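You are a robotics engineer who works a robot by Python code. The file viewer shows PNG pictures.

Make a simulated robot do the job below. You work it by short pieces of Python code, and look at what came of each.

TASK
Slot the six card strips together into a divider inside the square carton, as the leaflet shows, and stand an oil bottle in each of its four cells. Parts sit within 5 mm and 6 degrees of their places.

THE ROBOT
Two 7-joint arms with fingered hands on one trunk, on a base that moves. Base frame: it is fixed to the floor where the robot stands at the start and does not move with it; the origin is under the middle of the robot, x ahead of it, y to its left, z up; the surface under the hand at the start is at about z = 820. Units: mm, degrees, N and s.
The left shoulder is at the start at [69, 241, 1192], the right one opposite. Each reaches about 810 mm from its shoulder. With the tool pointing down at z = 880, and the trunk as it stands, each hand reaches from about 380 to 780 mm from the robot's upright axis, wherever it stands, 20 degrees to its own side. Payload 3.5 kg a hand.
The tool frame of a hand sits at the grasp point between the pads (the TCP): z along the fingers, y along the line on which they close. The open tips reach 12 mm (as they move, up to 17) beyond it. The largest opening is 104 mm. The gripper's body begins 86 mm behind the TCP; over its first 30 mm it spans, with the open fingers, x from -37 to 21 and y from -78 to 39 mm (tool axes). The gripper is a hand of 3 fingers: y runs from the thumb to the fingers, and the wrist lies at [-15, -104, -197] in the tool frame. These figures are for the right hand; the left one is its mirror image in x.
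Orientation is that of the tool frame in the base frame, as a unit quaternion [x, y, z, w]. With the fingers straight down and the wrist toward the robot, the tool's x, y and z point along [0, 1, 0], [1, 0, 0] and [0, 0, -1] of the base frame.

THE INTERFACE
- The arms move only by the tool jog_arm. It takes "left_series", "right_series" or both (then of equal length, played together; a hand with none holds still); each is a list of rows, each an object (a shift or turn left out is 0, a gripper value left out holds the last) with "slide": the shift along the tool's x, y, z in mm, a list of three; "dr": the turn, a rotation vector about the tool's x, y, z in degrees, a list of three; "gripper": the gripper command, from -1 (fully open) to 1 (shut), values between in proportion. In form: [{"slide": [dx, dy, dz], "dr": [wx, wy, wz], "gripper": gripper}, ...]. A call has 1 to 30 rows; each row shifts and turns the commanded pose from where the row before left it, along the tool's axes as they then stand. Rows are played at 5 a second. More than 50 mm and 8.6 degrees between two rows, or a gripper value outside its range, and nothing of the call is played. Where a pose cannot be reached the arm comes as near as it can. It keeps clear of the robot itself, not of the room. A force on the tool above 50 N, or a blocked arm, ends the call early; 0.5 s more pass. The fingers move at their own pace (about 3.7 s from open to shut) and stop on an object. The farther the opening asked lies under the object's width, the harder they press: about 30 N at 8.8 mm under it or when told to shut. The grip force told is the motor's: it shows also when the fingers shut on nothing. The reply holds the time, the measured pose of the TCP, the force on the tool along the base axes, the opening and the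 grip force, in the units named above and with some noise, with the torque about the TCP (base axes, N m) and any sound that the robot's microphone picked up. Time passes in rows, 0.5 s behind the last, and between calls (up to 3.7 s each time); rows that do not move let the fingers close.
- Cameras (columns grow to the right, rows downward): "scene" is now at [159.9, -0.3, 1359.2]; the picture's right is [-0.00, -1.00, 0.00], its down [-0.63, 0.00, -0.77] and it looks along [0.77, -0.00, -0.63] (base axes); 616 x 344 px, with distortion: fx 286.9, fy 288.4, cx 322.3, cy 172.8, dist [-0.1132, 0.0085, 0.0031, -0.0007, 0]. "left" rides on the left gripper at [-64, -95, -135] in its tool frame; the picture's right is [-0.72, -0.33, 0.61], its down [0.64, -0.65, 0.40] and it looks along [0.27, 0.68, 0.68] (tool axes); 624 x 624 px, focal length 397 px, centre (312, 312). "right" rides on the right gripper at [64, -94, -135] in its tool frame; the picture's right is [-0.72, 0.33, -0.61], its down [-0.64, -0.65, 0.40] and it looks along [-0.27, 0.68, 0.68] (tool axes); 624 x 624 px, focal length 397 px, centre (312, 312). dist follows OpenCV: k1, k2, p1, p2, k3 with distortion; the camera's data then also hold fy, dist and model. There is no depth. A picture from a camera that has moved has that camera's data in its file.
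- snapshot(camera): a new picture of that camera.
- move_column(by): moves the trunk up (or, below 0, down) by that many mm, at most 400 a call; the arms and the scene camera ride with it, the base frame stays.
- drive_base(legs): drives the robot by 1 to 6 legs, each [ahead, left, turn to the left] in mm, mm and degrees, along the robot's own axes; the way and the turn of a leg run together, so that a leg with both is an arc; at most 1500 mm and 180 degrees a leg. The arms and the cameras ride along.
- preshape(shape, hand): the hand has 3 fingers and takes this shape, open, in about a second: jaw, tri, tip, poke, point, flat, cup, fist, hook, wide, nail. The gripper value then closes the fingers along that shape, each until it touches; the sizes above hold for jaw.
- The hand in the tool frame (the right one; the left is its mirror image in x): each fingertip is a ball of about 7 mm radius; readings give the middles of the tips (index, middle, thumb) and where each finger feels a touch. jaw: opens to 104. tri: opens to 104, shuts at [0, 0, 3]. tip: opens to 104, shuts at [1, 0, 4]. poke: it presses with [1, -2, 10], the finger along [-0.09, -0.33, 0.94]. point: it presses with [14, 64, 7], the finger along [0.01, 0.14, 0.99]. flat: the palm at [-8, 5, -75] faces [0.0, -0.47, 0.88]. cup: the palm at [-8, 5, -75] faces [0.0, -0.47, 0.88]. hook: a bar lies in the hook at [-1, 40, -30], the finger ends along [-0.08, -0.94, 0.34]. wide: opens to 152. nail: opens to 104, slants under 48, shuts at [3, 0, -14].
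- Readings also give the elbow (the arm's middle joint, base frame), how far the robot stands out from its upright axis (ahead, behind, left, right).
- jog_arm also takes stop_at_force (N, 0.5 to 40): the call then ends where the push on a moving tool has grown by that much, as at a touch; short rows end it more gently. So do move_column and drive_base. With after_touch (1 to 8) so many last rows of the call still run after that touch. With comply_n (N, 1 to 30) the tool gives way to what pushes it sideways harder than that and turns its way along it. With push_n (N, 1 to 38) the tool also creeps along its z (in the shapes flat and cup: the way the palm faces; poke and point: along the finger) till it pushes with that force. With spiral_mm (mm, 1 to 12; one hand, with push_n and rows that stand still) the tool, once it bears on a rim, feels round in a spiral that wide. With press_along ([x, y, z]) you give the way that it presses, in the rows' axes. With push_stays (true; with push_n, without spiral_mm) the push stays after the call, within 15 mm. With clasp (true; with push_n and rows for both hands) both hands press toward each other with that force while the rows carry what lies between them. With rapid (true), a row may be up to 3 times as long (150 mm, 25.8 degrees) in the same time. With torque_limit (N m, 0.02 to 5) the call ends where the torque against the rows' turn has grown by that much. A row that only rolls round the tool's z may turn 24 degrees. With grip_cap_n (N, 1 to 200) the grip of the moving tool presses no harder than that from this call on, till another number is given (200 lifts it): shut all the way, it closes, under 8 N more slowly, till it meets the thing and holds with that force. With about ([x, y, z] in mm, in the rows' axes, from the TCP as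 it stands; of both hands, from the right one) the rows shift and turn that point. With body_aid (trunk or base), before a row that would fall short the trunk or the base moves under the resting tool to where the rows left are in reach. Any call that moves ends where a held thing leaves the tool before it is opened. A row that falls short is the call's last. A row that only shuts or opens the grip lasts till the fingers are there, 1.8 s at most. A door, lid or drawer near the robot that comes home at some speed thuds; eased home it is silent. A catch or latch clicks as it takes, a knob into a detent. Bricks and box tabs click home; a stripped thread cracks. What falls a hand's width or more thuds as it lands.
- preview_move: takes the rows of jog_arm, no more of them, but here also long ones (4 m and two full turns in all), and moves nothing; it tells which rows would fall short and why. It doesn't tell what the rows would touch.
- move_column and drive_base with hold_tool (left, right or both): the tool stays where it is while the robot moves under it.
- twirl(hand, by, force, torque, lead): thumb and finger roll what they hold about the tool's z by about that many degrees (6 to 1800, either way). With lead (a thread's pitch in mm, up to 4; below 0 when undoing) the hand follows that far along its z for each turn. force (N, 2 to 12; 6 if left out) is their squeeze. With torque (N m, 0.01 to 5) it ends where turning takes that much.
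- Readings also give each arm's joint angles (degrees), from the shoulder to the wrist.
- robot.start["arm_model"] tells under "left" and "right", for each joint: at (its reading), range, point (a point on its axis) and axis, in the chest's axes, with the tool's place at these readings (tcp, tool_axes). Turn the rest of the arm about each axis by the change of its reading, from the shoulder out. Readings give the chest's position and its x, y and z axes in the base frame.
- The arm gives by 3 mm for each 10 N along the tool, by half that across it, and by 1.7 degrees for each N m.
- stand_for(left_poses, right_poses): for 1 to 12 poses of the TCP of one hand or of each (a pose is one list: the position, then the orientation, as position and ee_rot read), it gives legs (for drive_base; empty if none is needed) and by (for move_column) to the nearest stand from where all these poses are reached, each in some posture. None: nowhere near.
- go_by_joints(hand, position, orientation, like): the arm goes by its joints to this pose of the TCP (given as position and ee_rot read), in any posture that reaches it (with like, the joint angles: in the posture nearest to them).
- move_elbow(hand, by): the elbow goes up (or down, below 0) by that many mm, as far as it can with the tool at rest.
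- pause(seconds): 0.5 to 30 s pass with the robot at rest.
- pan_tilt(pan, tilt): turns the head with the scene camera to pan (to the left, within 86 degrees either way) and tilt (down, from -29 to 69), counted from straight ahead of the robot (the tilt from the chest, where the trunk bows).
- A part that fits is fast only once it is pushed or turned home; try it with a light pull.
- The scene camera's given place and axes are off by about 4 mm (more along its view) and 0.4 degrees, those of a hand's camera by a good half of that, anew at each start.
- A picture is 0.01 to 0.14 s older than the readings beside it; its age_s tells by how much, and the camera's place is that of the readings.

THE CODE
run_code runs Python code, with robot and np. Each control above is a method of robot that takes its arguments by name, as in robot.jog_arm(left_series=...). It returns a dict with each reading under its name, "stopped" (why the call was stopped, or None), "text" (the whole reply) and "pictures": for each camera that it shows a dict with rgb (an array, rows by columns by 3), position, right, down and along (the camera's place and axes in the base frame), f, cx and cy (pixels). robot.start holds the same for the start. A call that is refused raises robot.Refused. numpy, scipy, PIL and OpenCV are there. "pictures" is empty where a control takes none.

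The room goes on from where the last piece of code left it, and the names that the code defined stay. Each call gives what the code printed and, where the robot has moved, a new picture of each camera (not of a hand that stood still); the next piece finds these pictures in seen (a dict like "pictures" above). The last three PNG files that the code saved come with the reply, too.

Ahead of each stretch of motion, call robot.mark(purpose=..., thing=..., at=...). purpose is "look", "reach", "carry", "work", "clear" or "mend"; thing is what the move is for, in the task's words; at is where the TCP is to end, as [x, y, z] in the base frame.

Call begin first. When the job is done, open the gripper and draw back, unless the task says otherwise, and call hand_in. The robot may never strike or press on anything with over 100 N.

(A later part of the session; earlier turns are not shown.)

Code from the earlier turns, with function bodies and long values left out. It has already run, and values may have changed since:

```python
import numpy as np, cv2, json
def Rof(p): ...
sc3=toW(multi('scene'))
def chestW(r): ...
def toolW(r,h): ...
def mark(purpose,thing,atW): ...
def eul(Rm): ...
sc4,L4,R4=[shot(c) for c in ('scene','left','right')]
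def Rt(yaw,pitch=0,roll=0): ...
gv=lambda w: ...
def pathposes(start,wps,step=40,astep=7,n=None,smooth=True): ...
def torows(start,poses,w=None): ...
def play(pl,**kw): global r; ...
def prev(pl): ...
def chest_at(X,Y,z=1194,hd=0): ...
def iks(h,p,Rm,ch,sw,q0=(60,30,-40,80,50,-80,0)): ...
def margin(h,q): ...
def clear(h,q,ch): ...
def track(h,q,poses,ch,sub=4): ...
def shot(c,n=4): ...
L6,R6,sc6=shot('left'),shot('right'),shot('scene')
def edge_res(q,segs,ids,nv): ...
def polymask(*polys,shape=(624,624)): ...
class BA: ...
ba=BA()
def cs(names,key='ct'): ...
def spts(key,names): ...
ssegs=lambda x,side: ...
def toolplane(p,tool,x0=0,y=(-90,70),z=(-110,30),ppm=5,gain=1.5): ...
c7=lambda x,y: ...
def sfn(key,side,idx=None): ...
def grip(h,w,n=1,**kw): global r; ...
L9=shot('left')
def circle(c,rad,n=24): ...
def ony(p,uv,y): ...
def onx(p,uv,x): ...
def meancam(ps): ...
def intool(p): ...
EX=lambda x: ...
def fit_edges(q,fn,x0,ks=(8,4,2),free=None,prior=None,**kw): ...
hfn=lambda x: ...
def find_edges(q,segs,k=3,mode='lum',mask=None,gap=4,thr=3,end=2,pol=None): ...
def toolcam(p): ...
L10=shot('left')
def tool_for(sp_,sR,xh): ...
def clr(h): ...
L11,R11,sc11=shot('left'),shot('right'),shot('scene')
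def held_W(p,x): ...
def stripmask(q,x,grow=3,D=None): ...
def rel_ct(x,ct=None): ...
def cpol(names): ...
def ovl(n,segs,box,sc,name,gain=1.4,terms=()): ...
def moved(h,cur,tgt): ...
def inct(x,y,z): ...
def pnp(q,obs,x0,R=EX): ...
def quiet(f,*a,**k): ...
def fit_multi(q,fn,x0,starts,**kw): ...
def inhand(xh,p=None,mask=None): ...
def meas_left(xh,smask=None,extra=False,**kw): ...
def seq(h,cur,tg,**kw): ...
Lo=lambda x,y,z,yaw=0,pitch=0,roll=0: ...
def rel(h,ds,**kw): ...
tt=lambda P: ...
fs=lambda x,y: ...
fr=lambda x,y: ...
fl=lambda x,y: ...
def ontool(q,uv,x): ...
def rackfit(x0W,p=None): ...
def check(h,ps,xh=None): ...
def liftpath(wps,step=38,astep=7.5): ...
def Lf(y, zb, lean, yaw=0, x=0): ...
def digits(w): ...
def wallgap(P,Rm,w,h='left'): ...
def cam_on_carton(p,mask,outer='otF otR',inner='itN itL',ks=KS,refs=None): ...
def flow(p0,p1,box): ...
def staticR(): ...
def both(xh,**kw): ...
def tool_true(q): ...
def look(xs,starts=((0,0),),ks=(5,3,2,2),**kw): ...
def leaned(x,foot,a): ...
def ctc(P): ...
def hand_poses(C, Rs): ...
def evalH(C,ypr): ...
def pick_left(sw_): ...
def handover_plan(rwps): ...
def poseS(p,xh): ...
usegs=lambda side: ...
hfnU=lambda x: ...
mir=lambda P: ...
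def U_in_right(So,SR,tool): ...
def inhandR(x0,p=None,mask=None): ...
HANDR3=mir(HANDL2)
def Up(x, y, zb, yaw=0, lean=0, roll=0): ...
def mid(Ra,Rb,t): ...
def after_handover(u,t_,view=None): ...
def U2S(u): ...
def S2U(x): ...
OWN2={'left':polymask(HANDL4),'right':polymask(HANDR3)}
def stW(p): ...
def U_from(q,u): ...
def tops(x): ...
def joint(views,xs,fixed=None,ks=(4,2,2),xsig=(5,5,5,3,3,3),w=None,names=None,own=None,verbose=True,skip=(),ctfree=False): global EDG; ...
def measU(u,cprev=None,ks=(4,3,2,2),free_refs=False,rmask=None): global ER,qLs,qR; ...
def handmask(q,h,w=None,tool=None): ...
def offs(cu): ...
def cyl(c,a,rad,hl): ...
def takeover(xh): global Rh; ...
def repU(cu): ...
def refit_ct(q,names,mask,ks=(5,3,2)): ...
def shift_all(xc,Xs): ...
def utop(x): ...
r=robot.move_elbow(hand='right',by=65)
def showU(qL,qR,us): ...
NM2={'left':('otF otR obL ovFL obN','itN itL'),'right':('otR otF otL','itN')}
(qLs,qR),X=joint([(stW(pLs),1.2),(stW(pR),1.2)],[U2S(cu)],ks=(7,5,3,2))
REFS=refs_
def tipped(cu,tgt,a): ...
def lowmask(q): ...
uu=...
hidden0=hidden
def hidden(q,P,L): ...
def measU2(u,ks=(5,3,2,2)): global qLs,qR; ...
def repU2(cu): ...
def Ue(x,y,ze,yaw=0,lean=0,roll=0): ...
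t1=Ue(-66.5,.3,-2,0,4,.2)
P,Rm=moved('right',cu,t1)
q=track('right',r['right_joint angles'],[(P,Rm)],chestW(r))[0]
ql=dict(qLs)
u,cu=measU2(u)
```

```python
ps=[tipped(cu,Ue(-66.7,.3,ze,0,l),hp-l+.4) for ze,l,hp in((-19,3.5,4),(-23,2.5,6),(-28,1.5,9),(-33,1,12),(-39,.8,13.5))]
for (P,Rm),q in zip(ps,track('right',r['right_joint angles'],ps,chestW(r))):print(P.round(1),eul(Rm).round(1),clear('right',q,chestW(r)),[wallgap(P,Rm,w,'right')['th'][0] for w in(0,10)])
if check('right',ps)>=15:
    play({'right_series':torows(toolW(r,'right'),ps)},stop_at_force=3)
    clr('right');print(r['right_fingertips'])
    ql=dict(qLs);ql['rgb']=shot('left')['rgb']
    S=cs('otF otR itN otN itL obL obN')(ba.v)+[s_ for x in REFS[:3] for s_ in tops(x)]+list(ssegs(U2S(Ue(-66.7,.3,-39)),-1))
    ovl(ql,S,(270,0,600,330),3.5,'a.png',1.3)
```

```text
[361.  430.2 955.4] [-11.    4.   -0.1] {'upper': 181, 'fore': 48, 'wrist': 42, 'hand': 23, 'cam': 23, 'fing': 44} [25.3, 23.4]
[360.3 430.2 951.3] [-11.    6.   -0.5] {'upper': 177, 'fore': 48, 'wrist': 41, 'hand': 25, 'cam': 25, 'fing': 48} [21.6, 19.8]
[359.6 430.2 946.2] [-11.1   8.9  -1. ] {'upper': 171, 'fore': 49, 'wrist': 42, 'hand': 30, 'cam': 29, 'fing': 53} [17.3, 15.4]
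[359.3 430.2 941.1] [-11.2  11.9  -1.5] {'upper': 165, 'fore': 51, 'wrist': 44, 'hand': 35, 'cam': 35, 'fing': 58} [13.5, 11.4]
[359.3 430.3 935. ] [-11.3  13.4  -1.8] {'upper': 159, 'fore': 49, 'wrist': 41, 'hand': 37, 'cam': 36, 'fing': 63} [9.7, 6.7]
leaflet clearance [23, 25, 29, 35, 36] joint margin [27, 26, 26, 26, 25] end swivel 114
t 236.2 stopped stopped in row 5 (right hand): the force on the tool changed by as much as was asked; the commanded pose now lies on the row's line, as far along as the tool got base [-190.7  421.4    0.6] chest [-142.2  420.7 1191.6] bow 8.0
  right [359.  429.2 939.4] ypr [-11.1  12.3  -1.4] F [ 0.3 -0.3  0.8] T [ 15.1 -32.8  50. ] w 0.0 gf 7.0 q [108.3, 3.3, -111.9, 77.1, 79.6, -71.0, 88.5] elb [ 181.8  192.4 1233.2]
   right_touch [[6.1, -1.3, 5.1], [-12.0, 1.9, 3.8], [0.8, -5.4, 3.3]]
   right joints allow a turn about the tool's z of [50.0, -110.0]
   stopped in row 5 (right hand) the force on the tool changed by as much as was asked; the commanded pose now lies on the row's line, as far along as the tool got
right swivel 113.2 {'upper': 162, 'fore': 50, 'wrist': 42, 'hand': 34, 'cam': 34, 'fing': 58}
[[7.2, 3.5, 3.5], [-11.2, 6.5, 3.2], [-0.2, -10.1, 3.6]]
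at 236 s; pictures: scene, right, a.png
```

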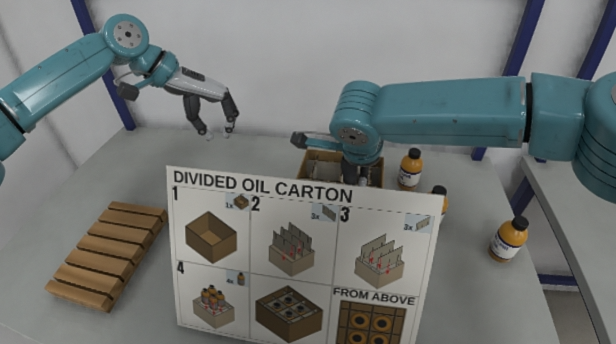

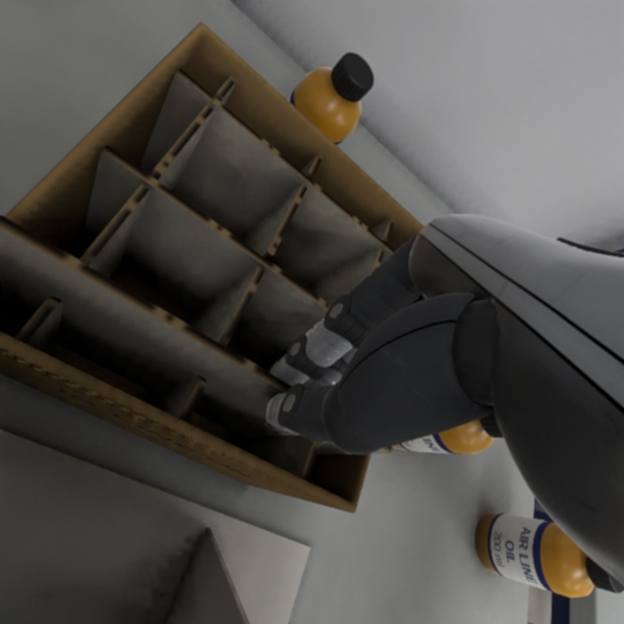

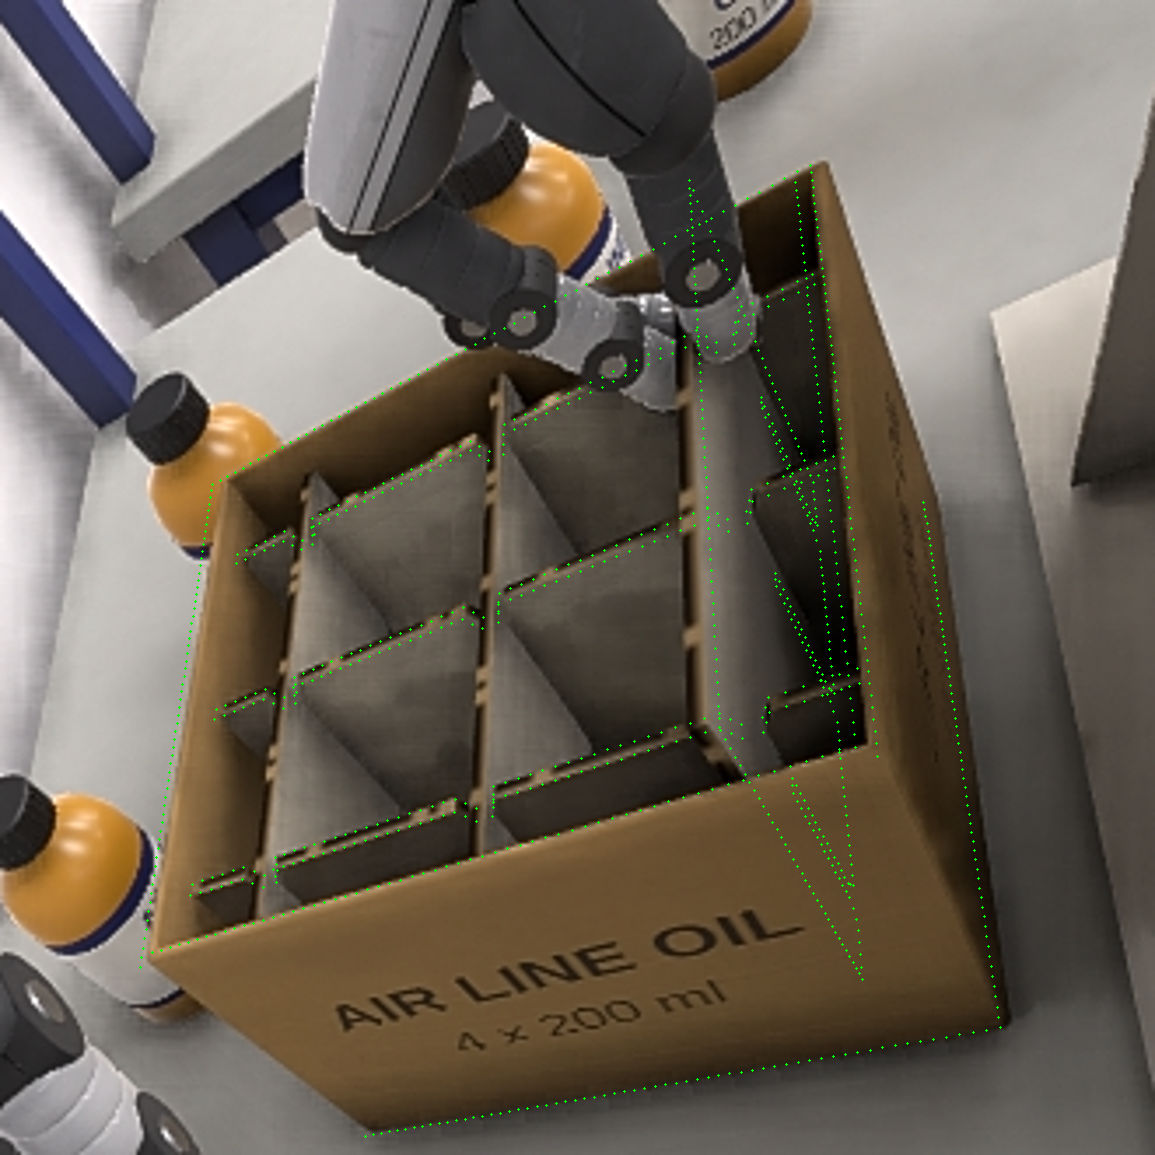

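```python
mark('clear','card strip',toolW(r,'right')[0])
grip('right',11,n=1)
ql=dict(qLs);ql['rgb']=shot('left')['rgb']
xc=refit_ct(ql,NM2['left'],OWN2['left']|handmask(ql,'right'),ks=(6,4,2))
ovl(ql,[],(270,0,600,330),3.5,'a.png',1.5)
```

```text
t 237.7 stopped None base [-190.7  421.4    0.6] chest [-142.2  420.7 1191.6] bow 8.0
  right [359.  429.1 939.6] ypr [-11.1  12.3  -1.4] F [0.4 0.  0.7] T [ -5.2  -8.5 -30. ] w 10.8 gf 0.2 q [108.3, 3.3, -111.8, 77.1, 79.6, -71.1, 88.4] elb [ 179.4  191.6 1234.3]
   left_mean force [-0.07, -0.08, -0.02]
   right_mean force [-0.18, -0.05, -0.08]
   right joints allow a turn about the tool's z of [50.0, -110.0]
  tips [[5.7, 13.0, 4.0], [-11.3, 13.4, 2.7], [-0.3, -14.4, 3.7]]
carton [424.4, 461.9, -1.53] n 157 med 0.12
at 238 s; pictures: scene, right, a.png
```

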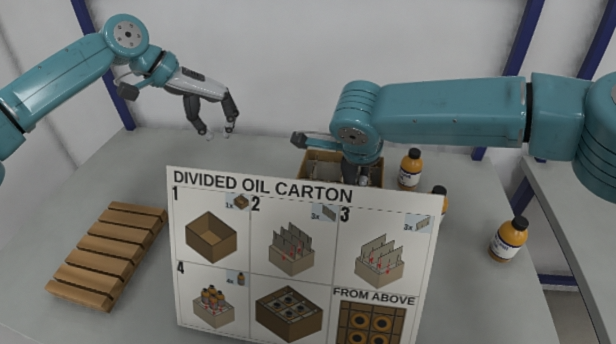

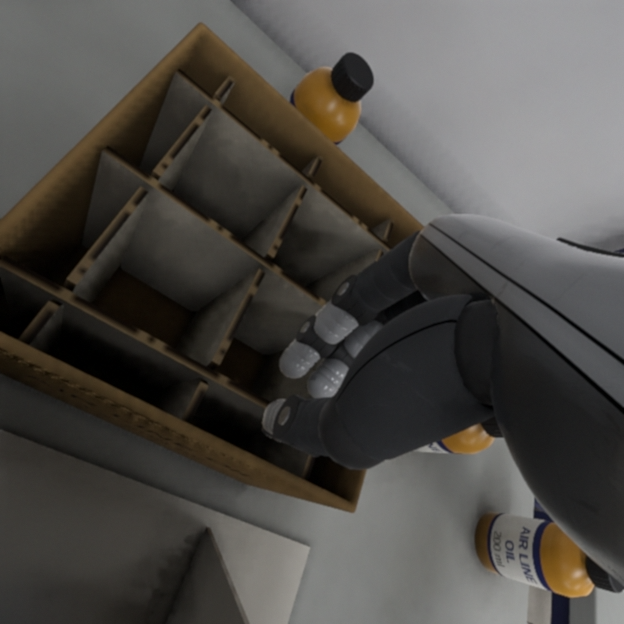

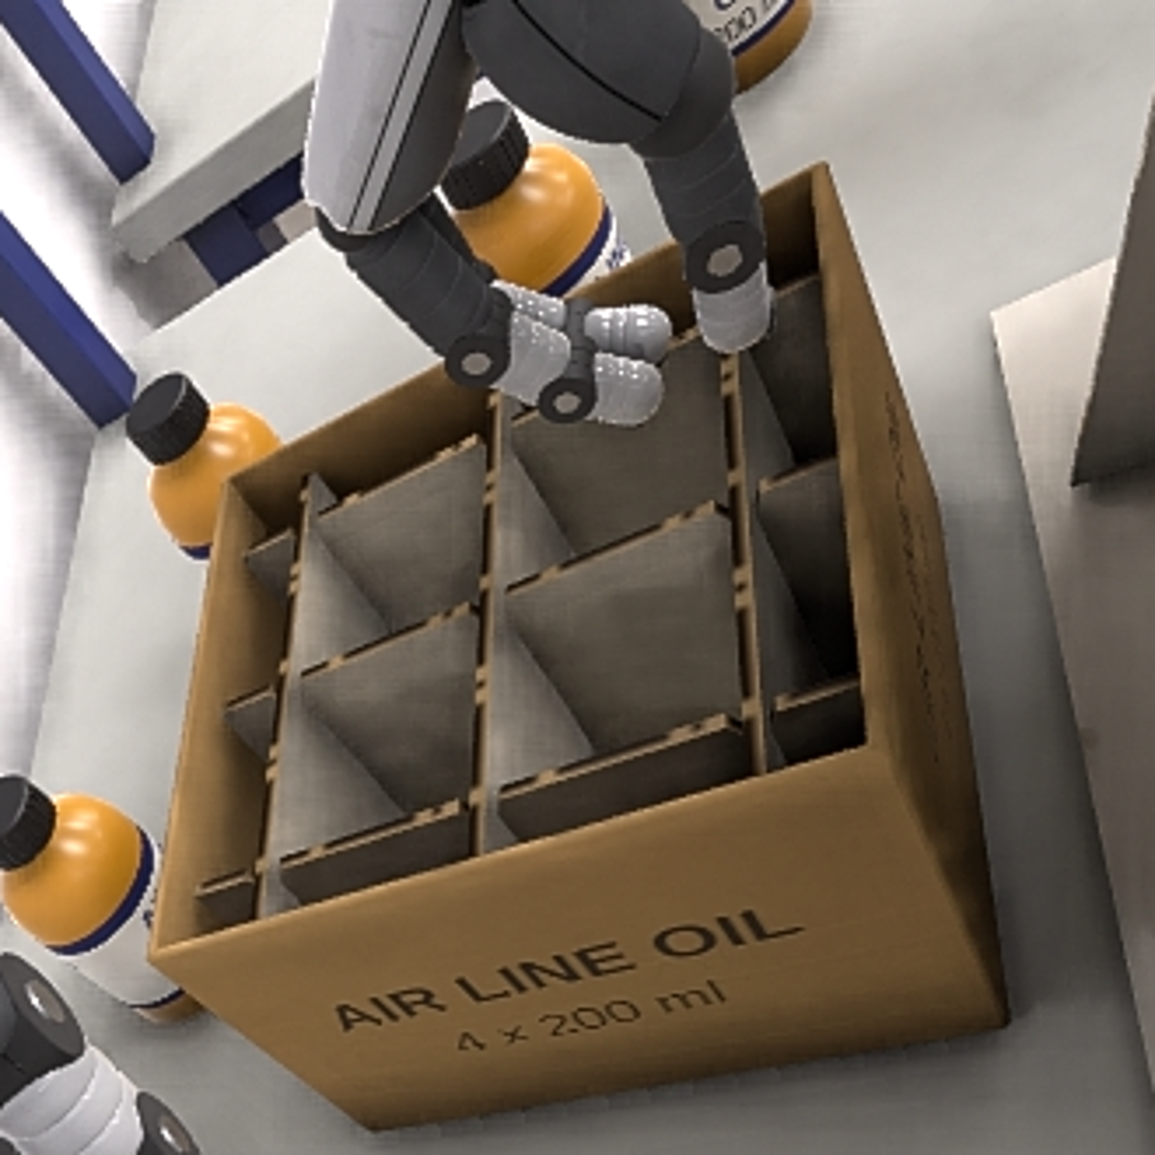

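```python
REFS=shift_all(xc,[x+[1.2,0,0,0,0,0] for x in REFS[:3]])
qLs=ql
ch=chestW(r);print(ch[0],[ba.v[b] for b in('b1','b2','b3','b4')])
def scan(P,ch,yaws,pitches=(0,),sws=(70,90,110),h='right'):
    for y in yaws:
        for pt in pitches:
            o=[]
            for sw in sws:
                q,e=iks(h,np.array(P,float),Rt(y,pt),ch,sw,q0=(95,10,-95,65,70,-60,60))
                c=clear(h,q,ch);k=min(c,key=c.get);o.append(f"{k[:4]}{c[k]:4d} m{int(margin(h,q)):3d} el{int(q[3]):3d}" if e<.3 else '      --        ')
            print('  ',y,pt,' | '.join(o))
for nm,P in (('NR',inct(-32.5,-32.5,-6)),('NL',inct(-32.5,32.5,-6)),('FR',inct(32.5,-32.5,-6)),('FL',inct(32.5,32.5,-6))):
    print(nm,P);scan(P,ch,(0,25,45,70,90),(0,-8))
for b in('b2','b3','b4'):
    P=np.r_[ba.v[b][:2],913];print(b,P);scan(P,ch,(0,25,45,70,90),(0,-8))
```

```text
[-142.2  420.7 1191.6] [array([606.4, 460.2, 907.4]), array([560. , 284.5, 907.2]), array([428.1, 243.2, 908.6]), array([360.1,  84.6, 912.6])]
NR [391.  430.3 918.7]
   0 0 fore  -2 m 31 el 81 | wris   1 m 32 el 81 | wris   0 m 29 el 81
   0 -8 wris -17 m 31 el 88 | wris -18 m 34 el 88 | wris -17 m 30 el 88
   25 0 cam  -7 m 37 el 83 | cam  -7 m 39 el 83 | cam  -7 m 34 el 83
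   25 -8 fore -16 m 41 el 90 | wris -17 m 42 el 90 | wris -18 m 33 el 90
   45 0 cam  -5 m 39 el 79 | cam  -5 m 41 el 79 | cam  -5 m 34 el 79
   45 -8 cam  -9 m 44 el 86 | cam  -9 m 45 el 86 | cam  -9 m 33 el 86
   70 0 cam  16 m 37 el 66 | cam  16 m 38 el 66 | cam  16 m 34 el 66
   70 -8 cam  16 m 41 el 71 | cam  16 m 43 el 71 | cam  16 m 33 el 71
   90 0 fore  36 m 30 el 48 | cam  47 m 31 el 48 | cam  47 m 24 el 48
   90 -8 fore  45 m 34 el 51 | cam  50 m 35 el 51 | cam  50 m 14 el 51
NL [392.8 495.3 918.7]
   0 0 fore   0 m 19 el 68 | wris   1 m 20 el 68 | wris   1 m 17 el 68
   0 -8 wris -17 m 21 el 75 | wris -17 m 21 el 75 | wris -17 m 18 el 75
   25 0 cam  -6 m 26 el 72 | cam  -6 m 27 el 72 | cam  -6 m 24 el 72
   25 -8 fore -15 m 30 el 80 | wris -16 m 30 el 80 | wris -17 m 27 el 80
   45 0 cam  -4 m 28 el 68 | cam  -4 m 29 el 68 | cam  -4 m 27 el 68
   45 -8 fore -17 m 33 el 77 | cam  -8 m 34 el 77 | cam  -8 m 31 el 77
   70 0 fore   5 m 25 el 55 | cam  17 m 26 el 55 | cam  17 m 24 el 55
   70 -8 fore   0 m 31 el 62 | fore  16 m 32 el 62 | cam  16 m 30 el 62
   90 0 fore  14 m 16 el 31 | fore  24 m 16 el 31 | fore  34 m 15 el 31
   90 -8 fore   7 m 21 el 38 | fore  19 m 22 el 38 | fore  29 m 13 el 38
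FR [456.  428.5 918.7]
   0 0 fore   0 m 24 el 59 | fore  20 m 25 el 59 | fore  37 m 23 el 59
   0 -8 fore -14 m 28 el 68 | fore   4 m 28 el 68 | fore  17 m 26 el 68
   25 0 fore  10 m 30 el 60 | fore  27 m 31 el 60 | fore  42 m 29 el 60
   25 -8 fore  -2 m 35 el 70 | fore  12 m 36 el 70 | fore  25 m 33 el 70
   45 0 fore  25 m 30 el 53 | fore  39 m 31 el 53 | fore  50 m 29 el 53
   45 -8 fore  24 m 36 el 63 | fore  35 m 37 el 63 | fore  43 m 34 el 63
   70 0 fore  31 m 20 el 24 | fore  38 m 20 el 24 | fore  43 m 19 el 24
   70 -8 fore  41 m 28 el 38 | fore  50 m 29 el 38 | fore  56 m 18 el 38
   90 0       --         |       --         |       --        
   90 -8       --         |       --         |       --        
FL [457.8 493.5 918.7]
   0 0 fore   8 m  9 el 39 | fore  20 m 10 el 39 | fore  29 m  9 el 39
   0 -8 fore  -9 m 14 el 52 | fore   4 m 15 el 52 | fore  14 m 13 el 52
   25 0 fore   6 m 16 el 45 | fore  22 m 17 el 45 | fore  35 m 16 el 45
   25 -8 fore -11 m 23 el 58 | fore   7 m 24 el 58 | fore  22 m 21 el 58
   45 0 fore  11 m 16 el 36 | fore  24 m 17 el 36 | fore  35 m 15 el 36
   45 -8 fore  -4 m 24 el 51 | fore  12 m 25 el 51 | fore  28 m 23 el 51
   70 0       --         |       --         |       --        
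   70 -8       --         |       --         |       --        
   90 0       --         |       --         |       --        
   90 -8       --         |       --         |       --        
b2 [560.  284.5 913. ]
   0 0       --         |       --         |       --        
   0 -8 fore  60 m 32 el 39 | fore  67 m 33 el 39 | fore  71 m 31 el 39
   25 0       --         |       --         |       --        
   25 -8 fore  86 m 24 el 26 | fore  90 m 24 el 26 | fore  92 m 24 el 26
   45 0       --         |       --         |       --        
   45 -8       --         |       --         |       --        
   70 0       --         |       --         |       --        
   70 -8       --         |       --         |       --        
   90 0       --         |       --         |       --        
   90 -8       --         |       --         |       --        
b3 [428.1 243.2 913. ]
   0 0 cam  50 m 41 el 89 | cam  50 m 51 el 89 | cam  50 m 31 el 89
   0 -8 wris  34 m 44 el 95 | wris  36 m 48 el 95 | cam  37 m 30 el 95
   25 0 cam  47 m 53 el 84 | cam  47 m 56 el 84 | cam  47 m 31 el 84
   25 -8 cam  47 m 52 el 91 | cam  47 m 52 el 91 | cam  47 m 30 el 91
   45 0 cam  81 m 56 el 75 | cam  81 m 57 el 75 | cam  81 m 32 el 75
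   45 -8 cam  90 m 62 el 81 | cam  90 m 58 el 81 | cam  90 m 31 el 81
   70 0 cam 131 m 47 el 58 | cam 131 m 48 el 58 | cam 131 m 27 el 58
   70 -8 cam 145 m 52 el 59 | cam 145 m 40 el 59 | cam 145 m 16 el 59
   90 0 fore 149 m 32 el 34 | fore 154 m 32 el 34 | fore 156 m 19 el 34
   90 -8 fore 157 m 26 el 28 | hand 160 m 26 el 28 | hand 160 m 10 el 28
b4 [360.1  84.6 913. ]
   0 0 cam 133 m-63 el104 | cam 133 m 39 el104 | cam 133 m 21 el104
   0 -8 cam 133 m 33 el110 | cam 133 m 33 el110 | cam 133 m 19 el110
   25 0 cam 182 m 47 el 96 | cam 182 m 47 el 96 | cam 182 m 21 el 96
   25 -8 cam 189 m-73 el100 | cam 189 m-44 el100 | cam 189 m 20 el100
   45 0 hand 215 m 51 el 86 | hand 215 m-33 el 86 | hand 215 m 25 el 86
   45 -8 hand 218 m-65 el 88 | hand 218 m-40 el 88 | hand 218 m 25 el 88
   70 0 hand 210 m 39 el 70 | hand 210 m 45 el 70 | hand 210 m 25 el 70
   70 -8 hand 218 m 41 el 68 | hand 218 m 36 el 68 | hand 218 m 15 el 68
   90 0 hand 207 m 26 el 55 | hand 207 m 35 el 55 | hand 207 m 21 el 55
   90 -8 hand 217 m 24 el 47 | hand 217 m 31 el 47 | hand 217 m 13 el 47
at 238 s; pictures: none, as the robot has not moved
```

```python
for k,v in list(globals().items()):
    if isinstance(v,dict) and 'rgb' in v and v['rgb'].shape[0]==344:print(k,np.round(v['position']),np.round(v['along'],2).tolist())
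print([ (k,r[k]) for k in r if 'stand' in k or 'out' in k]);print([l for l in r['text'].split('\n') if 'ahead' in l])
q=robot.snapshot(camera='scene');print(q['text'][:600])
```

```text
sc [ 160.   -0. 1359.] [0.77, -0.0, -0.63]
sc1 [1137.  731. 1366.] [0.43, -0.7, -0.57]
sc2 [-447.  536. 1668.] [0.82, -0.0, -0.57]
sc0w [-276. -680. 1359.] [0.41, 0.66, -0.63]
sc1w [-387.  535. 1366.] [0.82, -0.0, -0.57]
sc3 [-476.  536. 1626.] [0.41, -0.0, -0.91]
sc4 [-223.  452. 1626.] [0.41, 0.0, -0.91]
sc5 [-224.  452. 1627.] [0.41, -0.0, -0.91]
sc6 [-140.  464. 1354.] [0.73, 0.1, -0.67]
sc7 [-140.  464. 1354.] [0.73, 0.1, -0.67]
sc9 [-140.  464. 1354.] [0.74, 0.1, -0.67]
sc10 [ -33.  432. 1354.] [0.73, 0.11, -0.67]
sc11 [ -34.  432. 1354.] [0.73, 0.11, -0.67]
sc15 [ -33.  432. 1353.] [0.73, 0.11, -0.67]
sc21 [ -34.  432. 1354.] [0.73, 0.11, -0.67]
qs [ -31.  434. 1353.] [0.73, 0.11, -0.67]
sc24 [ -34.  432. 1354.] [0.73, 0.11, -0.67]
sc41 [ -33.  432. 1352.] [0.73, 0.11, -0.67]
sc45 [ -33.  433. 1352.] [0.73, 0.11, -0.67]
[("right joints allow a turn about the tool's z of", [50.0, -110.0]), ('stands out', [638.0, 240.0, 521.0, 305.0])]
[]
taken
at 238 s; pictures: none, as the robot has not moved
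```

```python
TG={'NR':inct(-32.5,-32.5,-8),'NL':inct(-32.5,32.5,-8),'FR':inct(32.5,-32.5,-8),'FL':inct(32.5,32.5,-8),**{b:np.r_[ba.v[b][:2],912] for b in('b1','b2','b3','b4')}}
def one(P,y,pt,ch,sw):
    q,e=iks('right',np.array(P,float),Rt(y,pt),ch,sw,q0=(80,40,-90,70,70,-50,30))
    if e>.3:return '   --     '
    c=clear('right',q,ch);k=min(c,key=c.get);return f"{k[0]}{c[k]:3d}/{int(margin('right',q)):2d}/{int(q[3]):3d}"
YW={'NR':100,'NL':100,'FR':50,'FL':50,'b1':30,'b2':30,'b3':50,'b4':50}
print(list(YW))
for hd in(35,50,65):
    for Y in(380,421,470):
        for z in(1192,1240):
            ch=chest_at(-205,Y,z,hd);print(hd,Y,z,' | '.join(one(TG[k],YW[k],-5,ch,100) for k in YW))
```

```text
['NR', 'NL', 'FR', 'FL', 'b1', 'b2', 'b3', 'b4']
35 380 1192 c 69/38/ 88 | c 70/39/ 82 | c 55/43/ 98 | c 56/43/ 92 | u 72/46/ 48 | c153/50/ 79 | c 97/33/106 | h217/24/105
35 380 1240 c 69/37/ 79 | c 70/37/ 72 | c 55/49/ 89 | c 56/46/ 82 | u 54/20/ 22 | c153/58/ 69 | c 97/-31/ 99 | h217/24/ 99
35 421 1192 c 69/37/ 90 | c 70/38/ 86 | c 55/43/100 | c 56/43/ 96 | u 69/48/ 54 | f148/54/ 78 | c 97/36/104 | h217/23/ 97
35 421 1240 c 69/36/ 81 | c 70/37/ 76 | c 55/51/ 92 | c 56/48/ 87 | u 65/34/ 36 | f145/63/ 69 | c 97/-5/ 97 | h217/25/ 92
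35 470 1192 c 69/35/ 91 | f 69/37/ 89 | c 55/41/102 | f 55/43/ 99 | u 62/49/ 59 | f132/62/ 76 | c 97/37/ 99 | h217/23/ 87
35 470 1240 c 69/35/ 82 | c 70/36/ 80 | c 55/49/ 94 | c 56/50/ 91 | u 66/41/ 43 | f131/64/ 66 | c 97/ 7/ 92 | h217/26/ 82
50 380 1192 c 69/23/100 | c 70/44/ 97 | c 55/33/110 | c 56/-18/106 | u 85/51/ 70 | c153/32/ 89 | c 97/23/111 | u213/ 2/101
50 380 1240 c 69/42/ 93 | c 70/43/ 89 | c 55/40/103 | c 56/45/ 98 | u 98/57/ 59 | c153/-12/ 82 | c 97/24/105 | h217/ 5/ 98
50 421 1192 c 69/37/101 | c 70/42/ 99 | c 55/32/111 | c 56/35/108 | u 76/54/ 73 | f142/34/ 86 | c 97/19/106 | u211/ 2/ 93
50 421 1240 c 69/-24/ 94 | c 70/42/ 91 | c 55/-8/104 | c 56/-64/101 | u 92/61/ 63 | f145/ 2/ 80 | c 97/23/101 | h217/ 5/ 90
50 470 1192 c 69/36/100 | f 69/34/100 | c 55/33/110 | f 54/33/110 | u 65/64/ 75 | f123/35/ 82 | c 97/16/ 99 | u206/ 4/ 80
50 470 1240 c 69/ 6/ 93 | c 70/-19/ 93 | c 55/13/104 | c 56/-26/103 | u 83/63/ 65 | f128/11/ 75 | c 97/20/ 95 | h217/ 6/ 78
65 380 1192 c 69/28/106 | c 70/38/105 | c 55/26/115 | c 56/29/114 | u 74/25/ 81 | u138/22/ 90 | c 97/ 0/108 | u195/-15/ 91
65 380 1240 c 69/24/100 | c 70/14/ 99 | c 55/24/110 | c 56/16/108 | u 98/-32/ 73 | f146/26/ 85 | c 97/ 3/104 | h217/-13/ 90
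65 421 1192 c 69/23/104 | c 70/32/105 | c 55/19/114 | f 56/28/115 | u 67/32/ 82 | f123/19/ 86 | c 97/-2/101 | u193/-13/ 80
65 421 1240 c 69/26/ 99 | c 70/21/100 | c 55/24/109 | c 56/22/109 | u 90/-3/ 74 | f131/22/ 81 | c 97/ 0/ 99 | h217/-11/ 79
65 470 1192 f 65/17/101 | f 58/25/104 | f 47/13/111 | f 45/22/114 | u 59/35/ 81 | f100/17/ 79 | c 97/-3/ 93 | u181/-9/ 64
65 470 1240 c 69/21/ 97 | f 69/25/ 99 | f 55/17/107 | f 55/25/109 | u 81/11/ 74 | f110/20/ 75 | c 97/ 0/ 90 | u205/-7/ 64
at 238 s; pictures: none, as the robot has not moved
```

```python
from PIL import Image
Image.fromarray(np.clip(np.vstack([sc3['rgb'],sc4['rgb']])*1.3,0,255).astype(np.uint8)).resize((1232,1376),Image.LANCZOS).save('a.png')
```

```text
at 238 s; pictures: a.png
```

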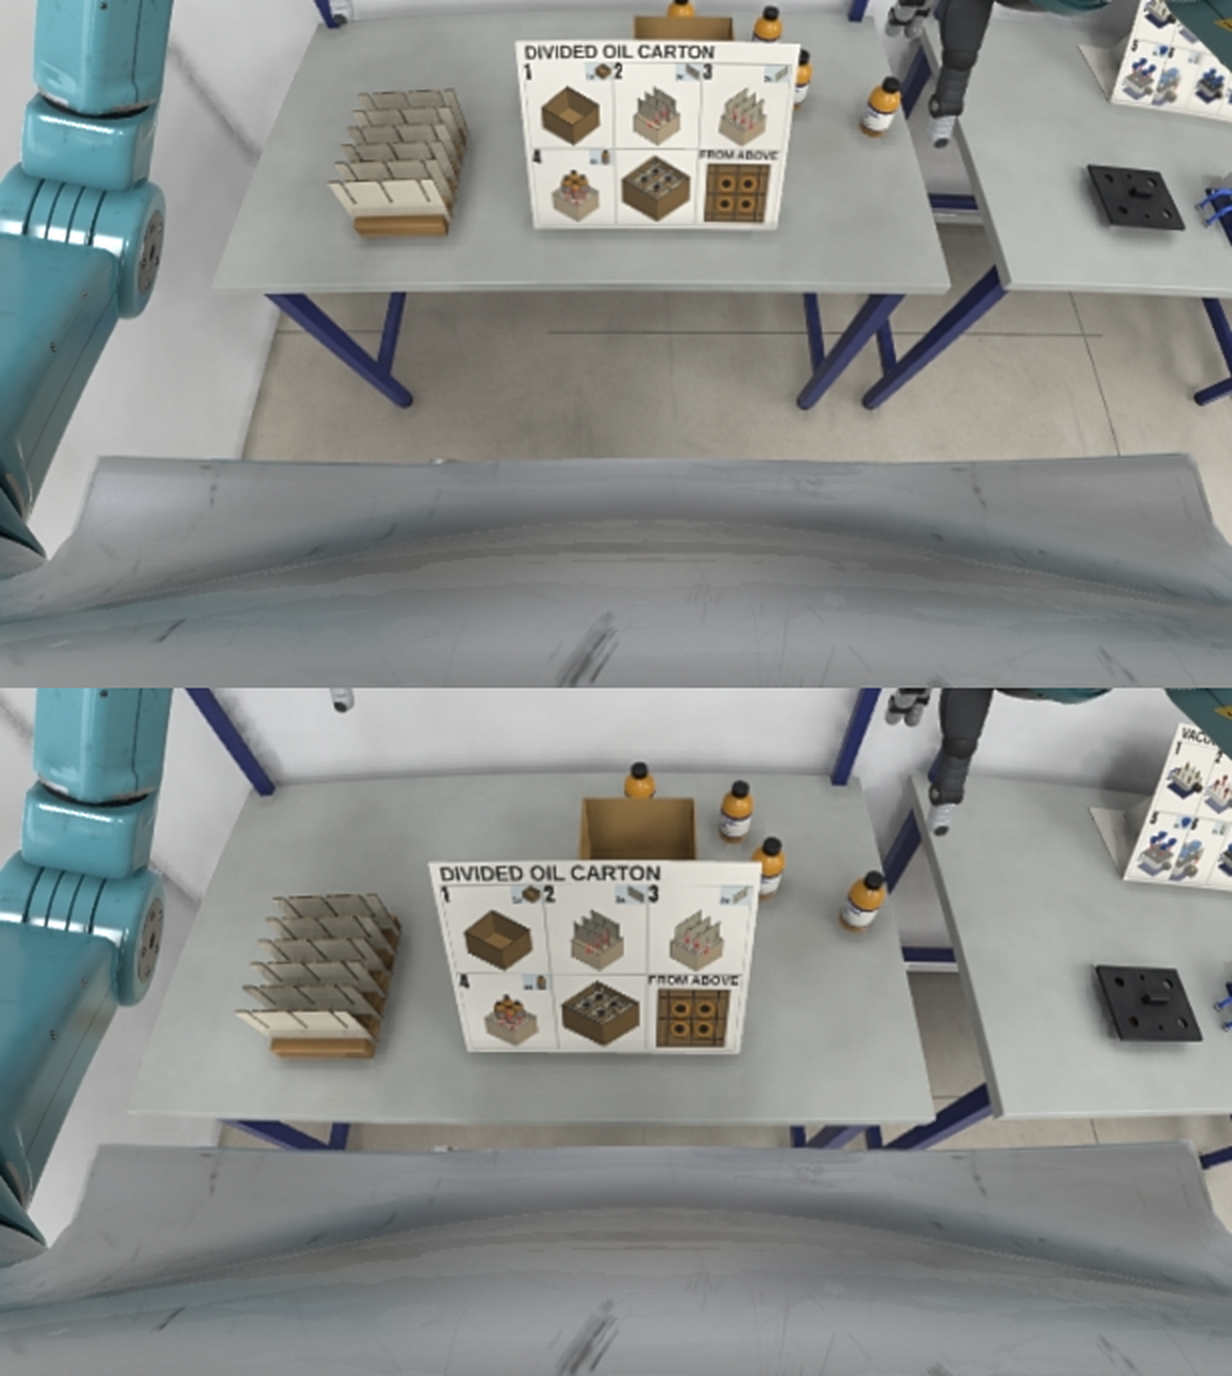

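```python
c=[]
for k,v in list(globals().items()):
    if isinstance(v,dict) and 'rgb' in v and v['rgb'].shape[0]==624 and 'along' in v:
        c.append((k,np.round(v['position']).tolist(),np.round(v['along'],2).tolist()))
for a in c:print(a)
```

```text
('L', [427.0, 160.0, 1201.0], [0.68, 0.27, -0.68])
('R', [330.0, -143.0, 1170.0], [0.68, -0.27, -0.68])
('L1', [1411.0, 589.0, 1201.0], [0.59, -0.44, -0.68])
('R1', [1104.0, 512.0, 1170.0], [0.13, -0.72, -0.68])
('L2', [-121.0, 695.0, 1501.0], [0.68, 0.27, -0.68])
('R2', [-218.0, 392.0, 1469.0], [0.68, -0.27, -0.68])
('L0w', [-272.0, -369.0, 1201.0], [0.13, 0.72, -0.68])
('R0w', [-65.0, -610.0, 1170.0], [0.59, 0.44, -0.68])
('L1w', [-122.0, 694.0, 1201.0], [0.68, 0.27, -0.68])
('R1w', [-217.0, 393.0, 1170.0], [0.68, -0.27, -0.68])
('p', [381.0, 460.0, 1268.0], [0.24, 0.7, -0.68])
('L4', [132.0, 612.0, 1500.0], [0.68, 0.27, -0.68])
('R4', [34.0, 308.0, 1469.0], [0.68, -0.27, -0.68])
('L5', [43.0, 874.0, 1445.0], [0.68, 0.27, -0.68])
('R5', [138.0, 135.0, 1497.0], [0.57, 0.46, -0.68])
('L6', [43.0, 875.0, 1147.0], [0.68, 0.27, -0.68])
('R6', [138.0, 136.0, 1197.0], [0.58, 0.45, -0.68])
('L7', [37.0, 864.0, 1054.0], [0.69, 0.26, -0.68])
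('L8', [37.0, 864.0, 1054.0], [0.69, 0.26, -0.68])
('L9', [97.0, 896.0, 1276.0], [0.27, -0.69, -0.68])
('R10', [247.0, 106.0, 1196.0], [0.57, 0.46, -0.68])
('L10', [200.0, 866.0, 1275.0], [0.27, -0.68, -0.68])
('L11', [332.0, 567.0, 1169.0], [0.27, -0.72, -0.64])
('R11', [247.0, 106.0, 1196.0], [0.57, 0.46, -0.68])
('L12', [329.0, 566.0, 1161.0], [0.27, -0.72, -0.64])
('q12', [332.0, 567.0, 1160.0], [0.27, -0.73, -0.63])
('R12', [247.0, 106.0, 1196.0], [0.57, 0.46, -0.68])
('L13', [329.0, 566.0, 1162.0], [0.27, -0.72, -0.64])
('q13', [331.0, 567.0, 1161.0], [0.27, -0.72, -0.64])
('L14', [334.0, 568.0, 1122.0], [0.22, -0.73, -0.65])
('q14', [337.0, 568.0, 1121.0], [0.23, -0.73, -0.65])
('L15', [334.0, 568.0, 1049.0], [0.22, -0.73, -0.65])
('q15', [337.0, 567.0, 1048.0], [0.23, -0.72, -0.65])
('R15', [247.0, 106.0, 1196.0], [0.57, 0.46, -0.68])
('L16', [334.0, 566.0, 1042.0], [0.23, -0.73, -0.65])
('q16', [337.0, 566.0, 1042.0], [0.23, -0.72, -0.65])
('L17', [334.0, 567.0, 1044.0], [0.23, -0.72, -0.65])
('q17', [336.0, 566.0, 1044.0], [0.23, -0.72, -0.65])
('L18', [330.0, 566.0, 1041.0], [0.25, -0.72, -0.65])
('q18', [333.0, 565.0, 1041.0], [0.25, -0.72, -0.65])
('L19', [331.0, 564.0, 1040.0], [0.25, -0.72, -0.65])
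('q19', [334.0, 564.0, 1039.0], [0.25, -0.72, -0.65])
('L20', [331.0, 563.0, 1158.0], [0.25, -0.72, -0.65])
('L21', [78.0, 866.0, 1081.0], [0.68, 0.27, -0.68])
('R21', [246.0, 106.0, 1198.0], [0.57, 0.46, -0.68])
('qr', [248.0, 106.0, 1196.0], [0.57, 0.46, -0.68])
('ql', [297.0, 750.0, 1173.0], [0.59, -0.43, -0.68])
('qt', [63.0, -95.0, -136.0], [-0.27, 0.68, 0.68])
('L22', [70.0, 863.0, 1053.0], [0.71, 0.26, -0.65])
('L23', [308.0, 508.0, 1156.0], [0.38, -0.73, -0.57])
('q23', [311.0, 509.0, 1156.0], [0.39, -0.73, -0.56])
('L24', [322.0, 518.0, 1106.0], [0.32, -0.78, -0.54])
('q24', [324.0, 518.0, 1105.0], [0.33, -0.78, -0.54])
('R24', [247.0, 106.0, 1197.0], [0.57, 0.46, -0.68])
('qL', [331.0, 614.0, 1153.0], [0.28, -0.58, -0.76])
('qR', [295.0, 508.0, 1100.0], [0.58, -0.37, -0.72])
('L41', [344.0, 821.0, 1320.0], [0.51, -0.5, -0.7])
('R41', [401.0, 430.0, 1271.0], [0.19, 0.7, -0.69])
('R42', [390.0, 461.0, 1266.0], [0.22, 0.71, -0.67])
('R43', [328.0, 496.0, 1166.0], [0.73, -0.29, -0.61])
('qLs', [297.0, 750.0, 1173.0], [0.59, -0.43, -0.68])
('qLold', [331.0, 614.0, 1153.0], [0.28, -0.58, -0.76])
('L43', [355.0, 751.0, 1170.0], [0.58, -0.46, -0.68])
('La', [357.0, 750.0, 1170.0], [0.58, -0.46, -0.68])
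('Lb', [357.0, 751.0, 1171.0], [0.58, -0.46, -0.68])
('Rb', [319.0, 494.0, 1039.0], [0.74, -0.27, -0.61])
('Lc', [357.0, 751.0, 1171.0], [0.58, -0.46, -0.68])
('Rc', [319.0, 493.0, 1042.0], [0.74, -0.28, -0.61])
('R50', [331.0, 495.0, 1129.0], [0.74, -0.28, -0.61])
('Rh', [398.0, 431.0, 1271.0], [0.2, 0.7, -0.69])
('pR', [275.0, 499.0, 1122.0], [0.63, -0.3, -0.72])
('Rview1', [377.0, 482.0, 1213.0], [0.57, -0.1, -0.82])
('pLs', [295.0, 752.0, 1171.0], [0.59, -0.44, -0.68])
at 238 s; pictures: none, as the robot has not moved
```

```python
Image.fromarray(np.clip(np.vstack([np.hstack([L9['rgb'],L10['rgb']]),np.hstack([R6['rgb'],L11['rgb']])])*1.3,0,255).astype(np.uint8)).save('a.png')
```

```text
at 238 s; pictures: a.png
```

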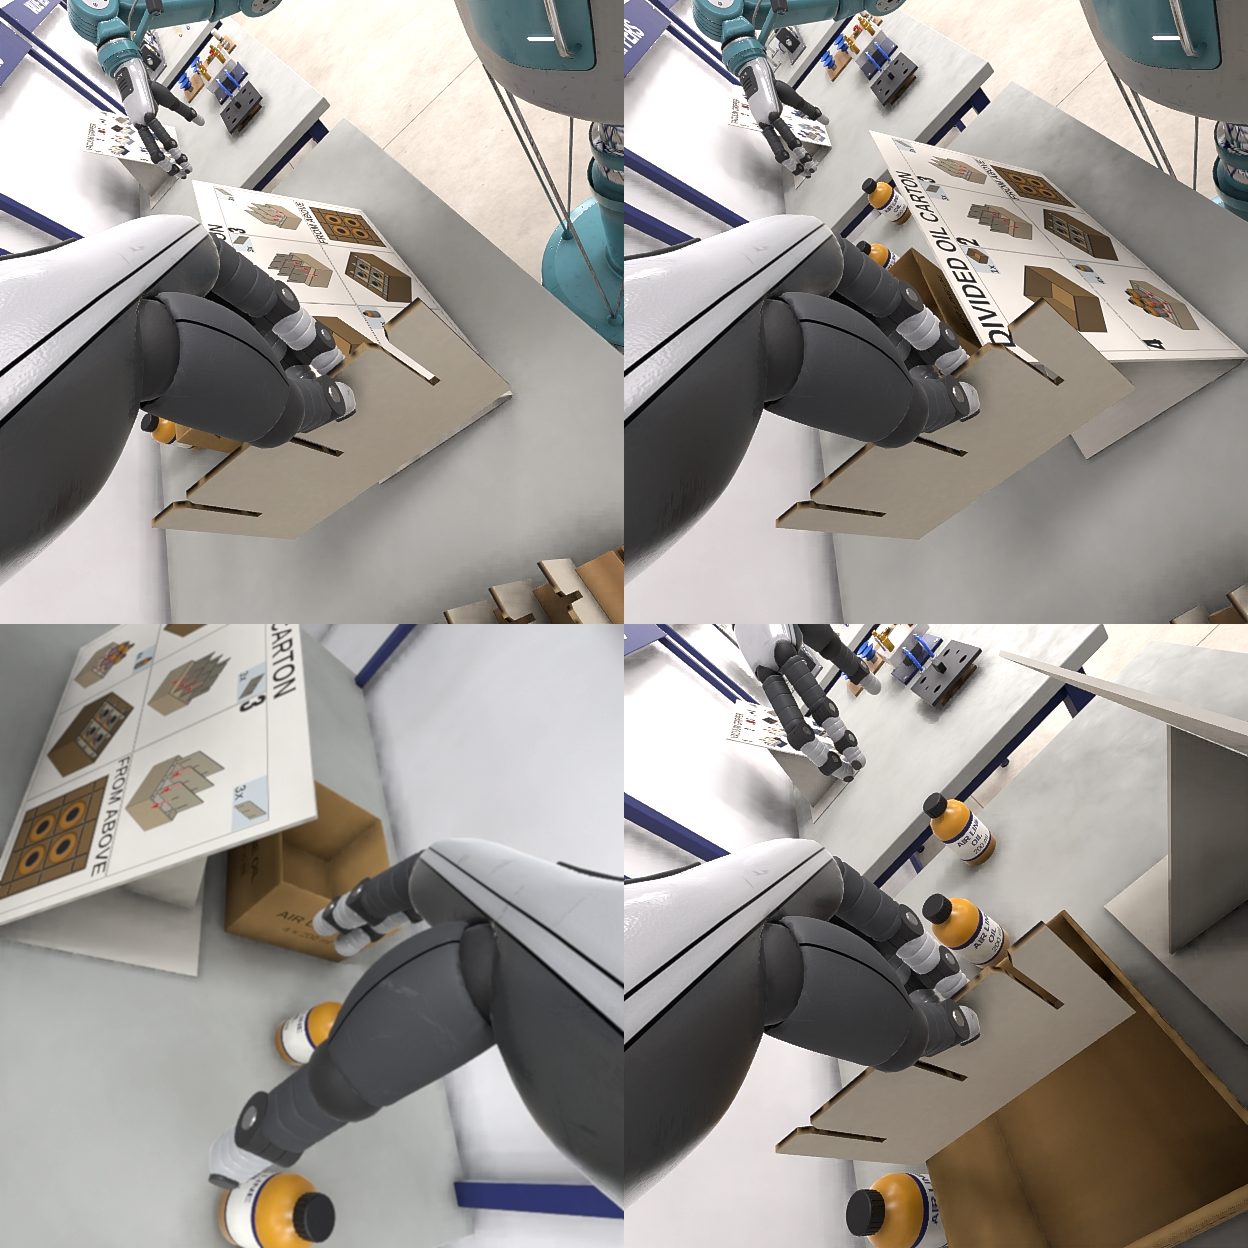

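```python
p0,R0_=toolW(r,'right');Rb3=Rt(70,-4);g3=np.r_[ba.v['b3'][:2],950]
wp=[(p0+[8,-3,30],mid(R0_,Rb3,.05)),(np.array([410,340,1000.]),mid(R0_,Rb3,.5)),(g3+[0,10,25],mid(R0_,Rb3,.95)),(g3,Rb3)]
ps=pathposes((p0,R0_),wp,step=28,astep=7);print(len(ps),check('right',ps))
pl={'right_series':torows((p0,R0_),ps)}
for row in pl['right_series'][2:]:row['gripper']=gv(46)
prev(pl)
```

```text
leaflet clearance [42, 52, 57, 60, 63, 67, 70, 67, 64, 71, 87, 109, 129, 136] joint margin [27, 30, 34, 38, 38, 40, 41, 43, 46, 49, 53, 51, 47, 46] end swivel 88
14 42
every row is in reach
right fingertips at the last pose, as now bent (base frame): [[1328.0, -106.0, 948.0], [1331.0, -123.0, 949.0], [1303.0, -117.0, 947.0]]
at 238 s; pictures: scene
```

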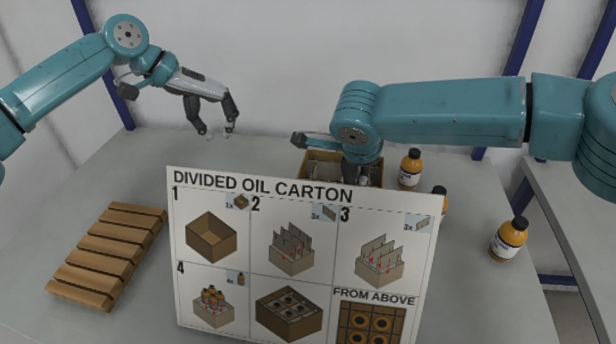

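```python
mark('reach','oil bottle',np.r_[g3[:2],914])
play(pl,grip_cap_n=18);clr('right');print(r['right_fingertips'])
pB=shot('right');qB=stW(pB);ql=dict(qLs);ql['rgb']=shot('left')['rgb'];qLs=ql
ovl(qB,[],(150,340,450,624),4,'a.png',1.5);ovl(ql,[],(280,0,580,300),4,'b.png',1.5)
```

```text
t 241.0 stopped None base [-190.7  421.4    0.6] chest [-141.5  420.5 1191.3] bow 8.0
  right [426.8 243.9 951.7] ypr [69.9 -4.1  0.1] F [-0.5  0.1  0.1] T [-49.8  -4.6   0. ] w 42.9 gf 0.1 q [91.0, 35.8, -86.7, 62.4, 117.2, -58.5, -53.2] elb [ 142.6   24.  1161. ]
   right joints allow a turn about the tool's z of [170.0, -30.0]
right swivel 87.9 {'upper': 259, 'fore': 183, 'wrist': 186, 'hand': 149, 'cam': 134, 'fing': 171}
[[5.9, 30.1, 3.6], [-10.9, 30.1, 3.2], [-0.1, -31.2, 2.7]]
at 241 s; pictures: scene, right, a.png, b.png
```

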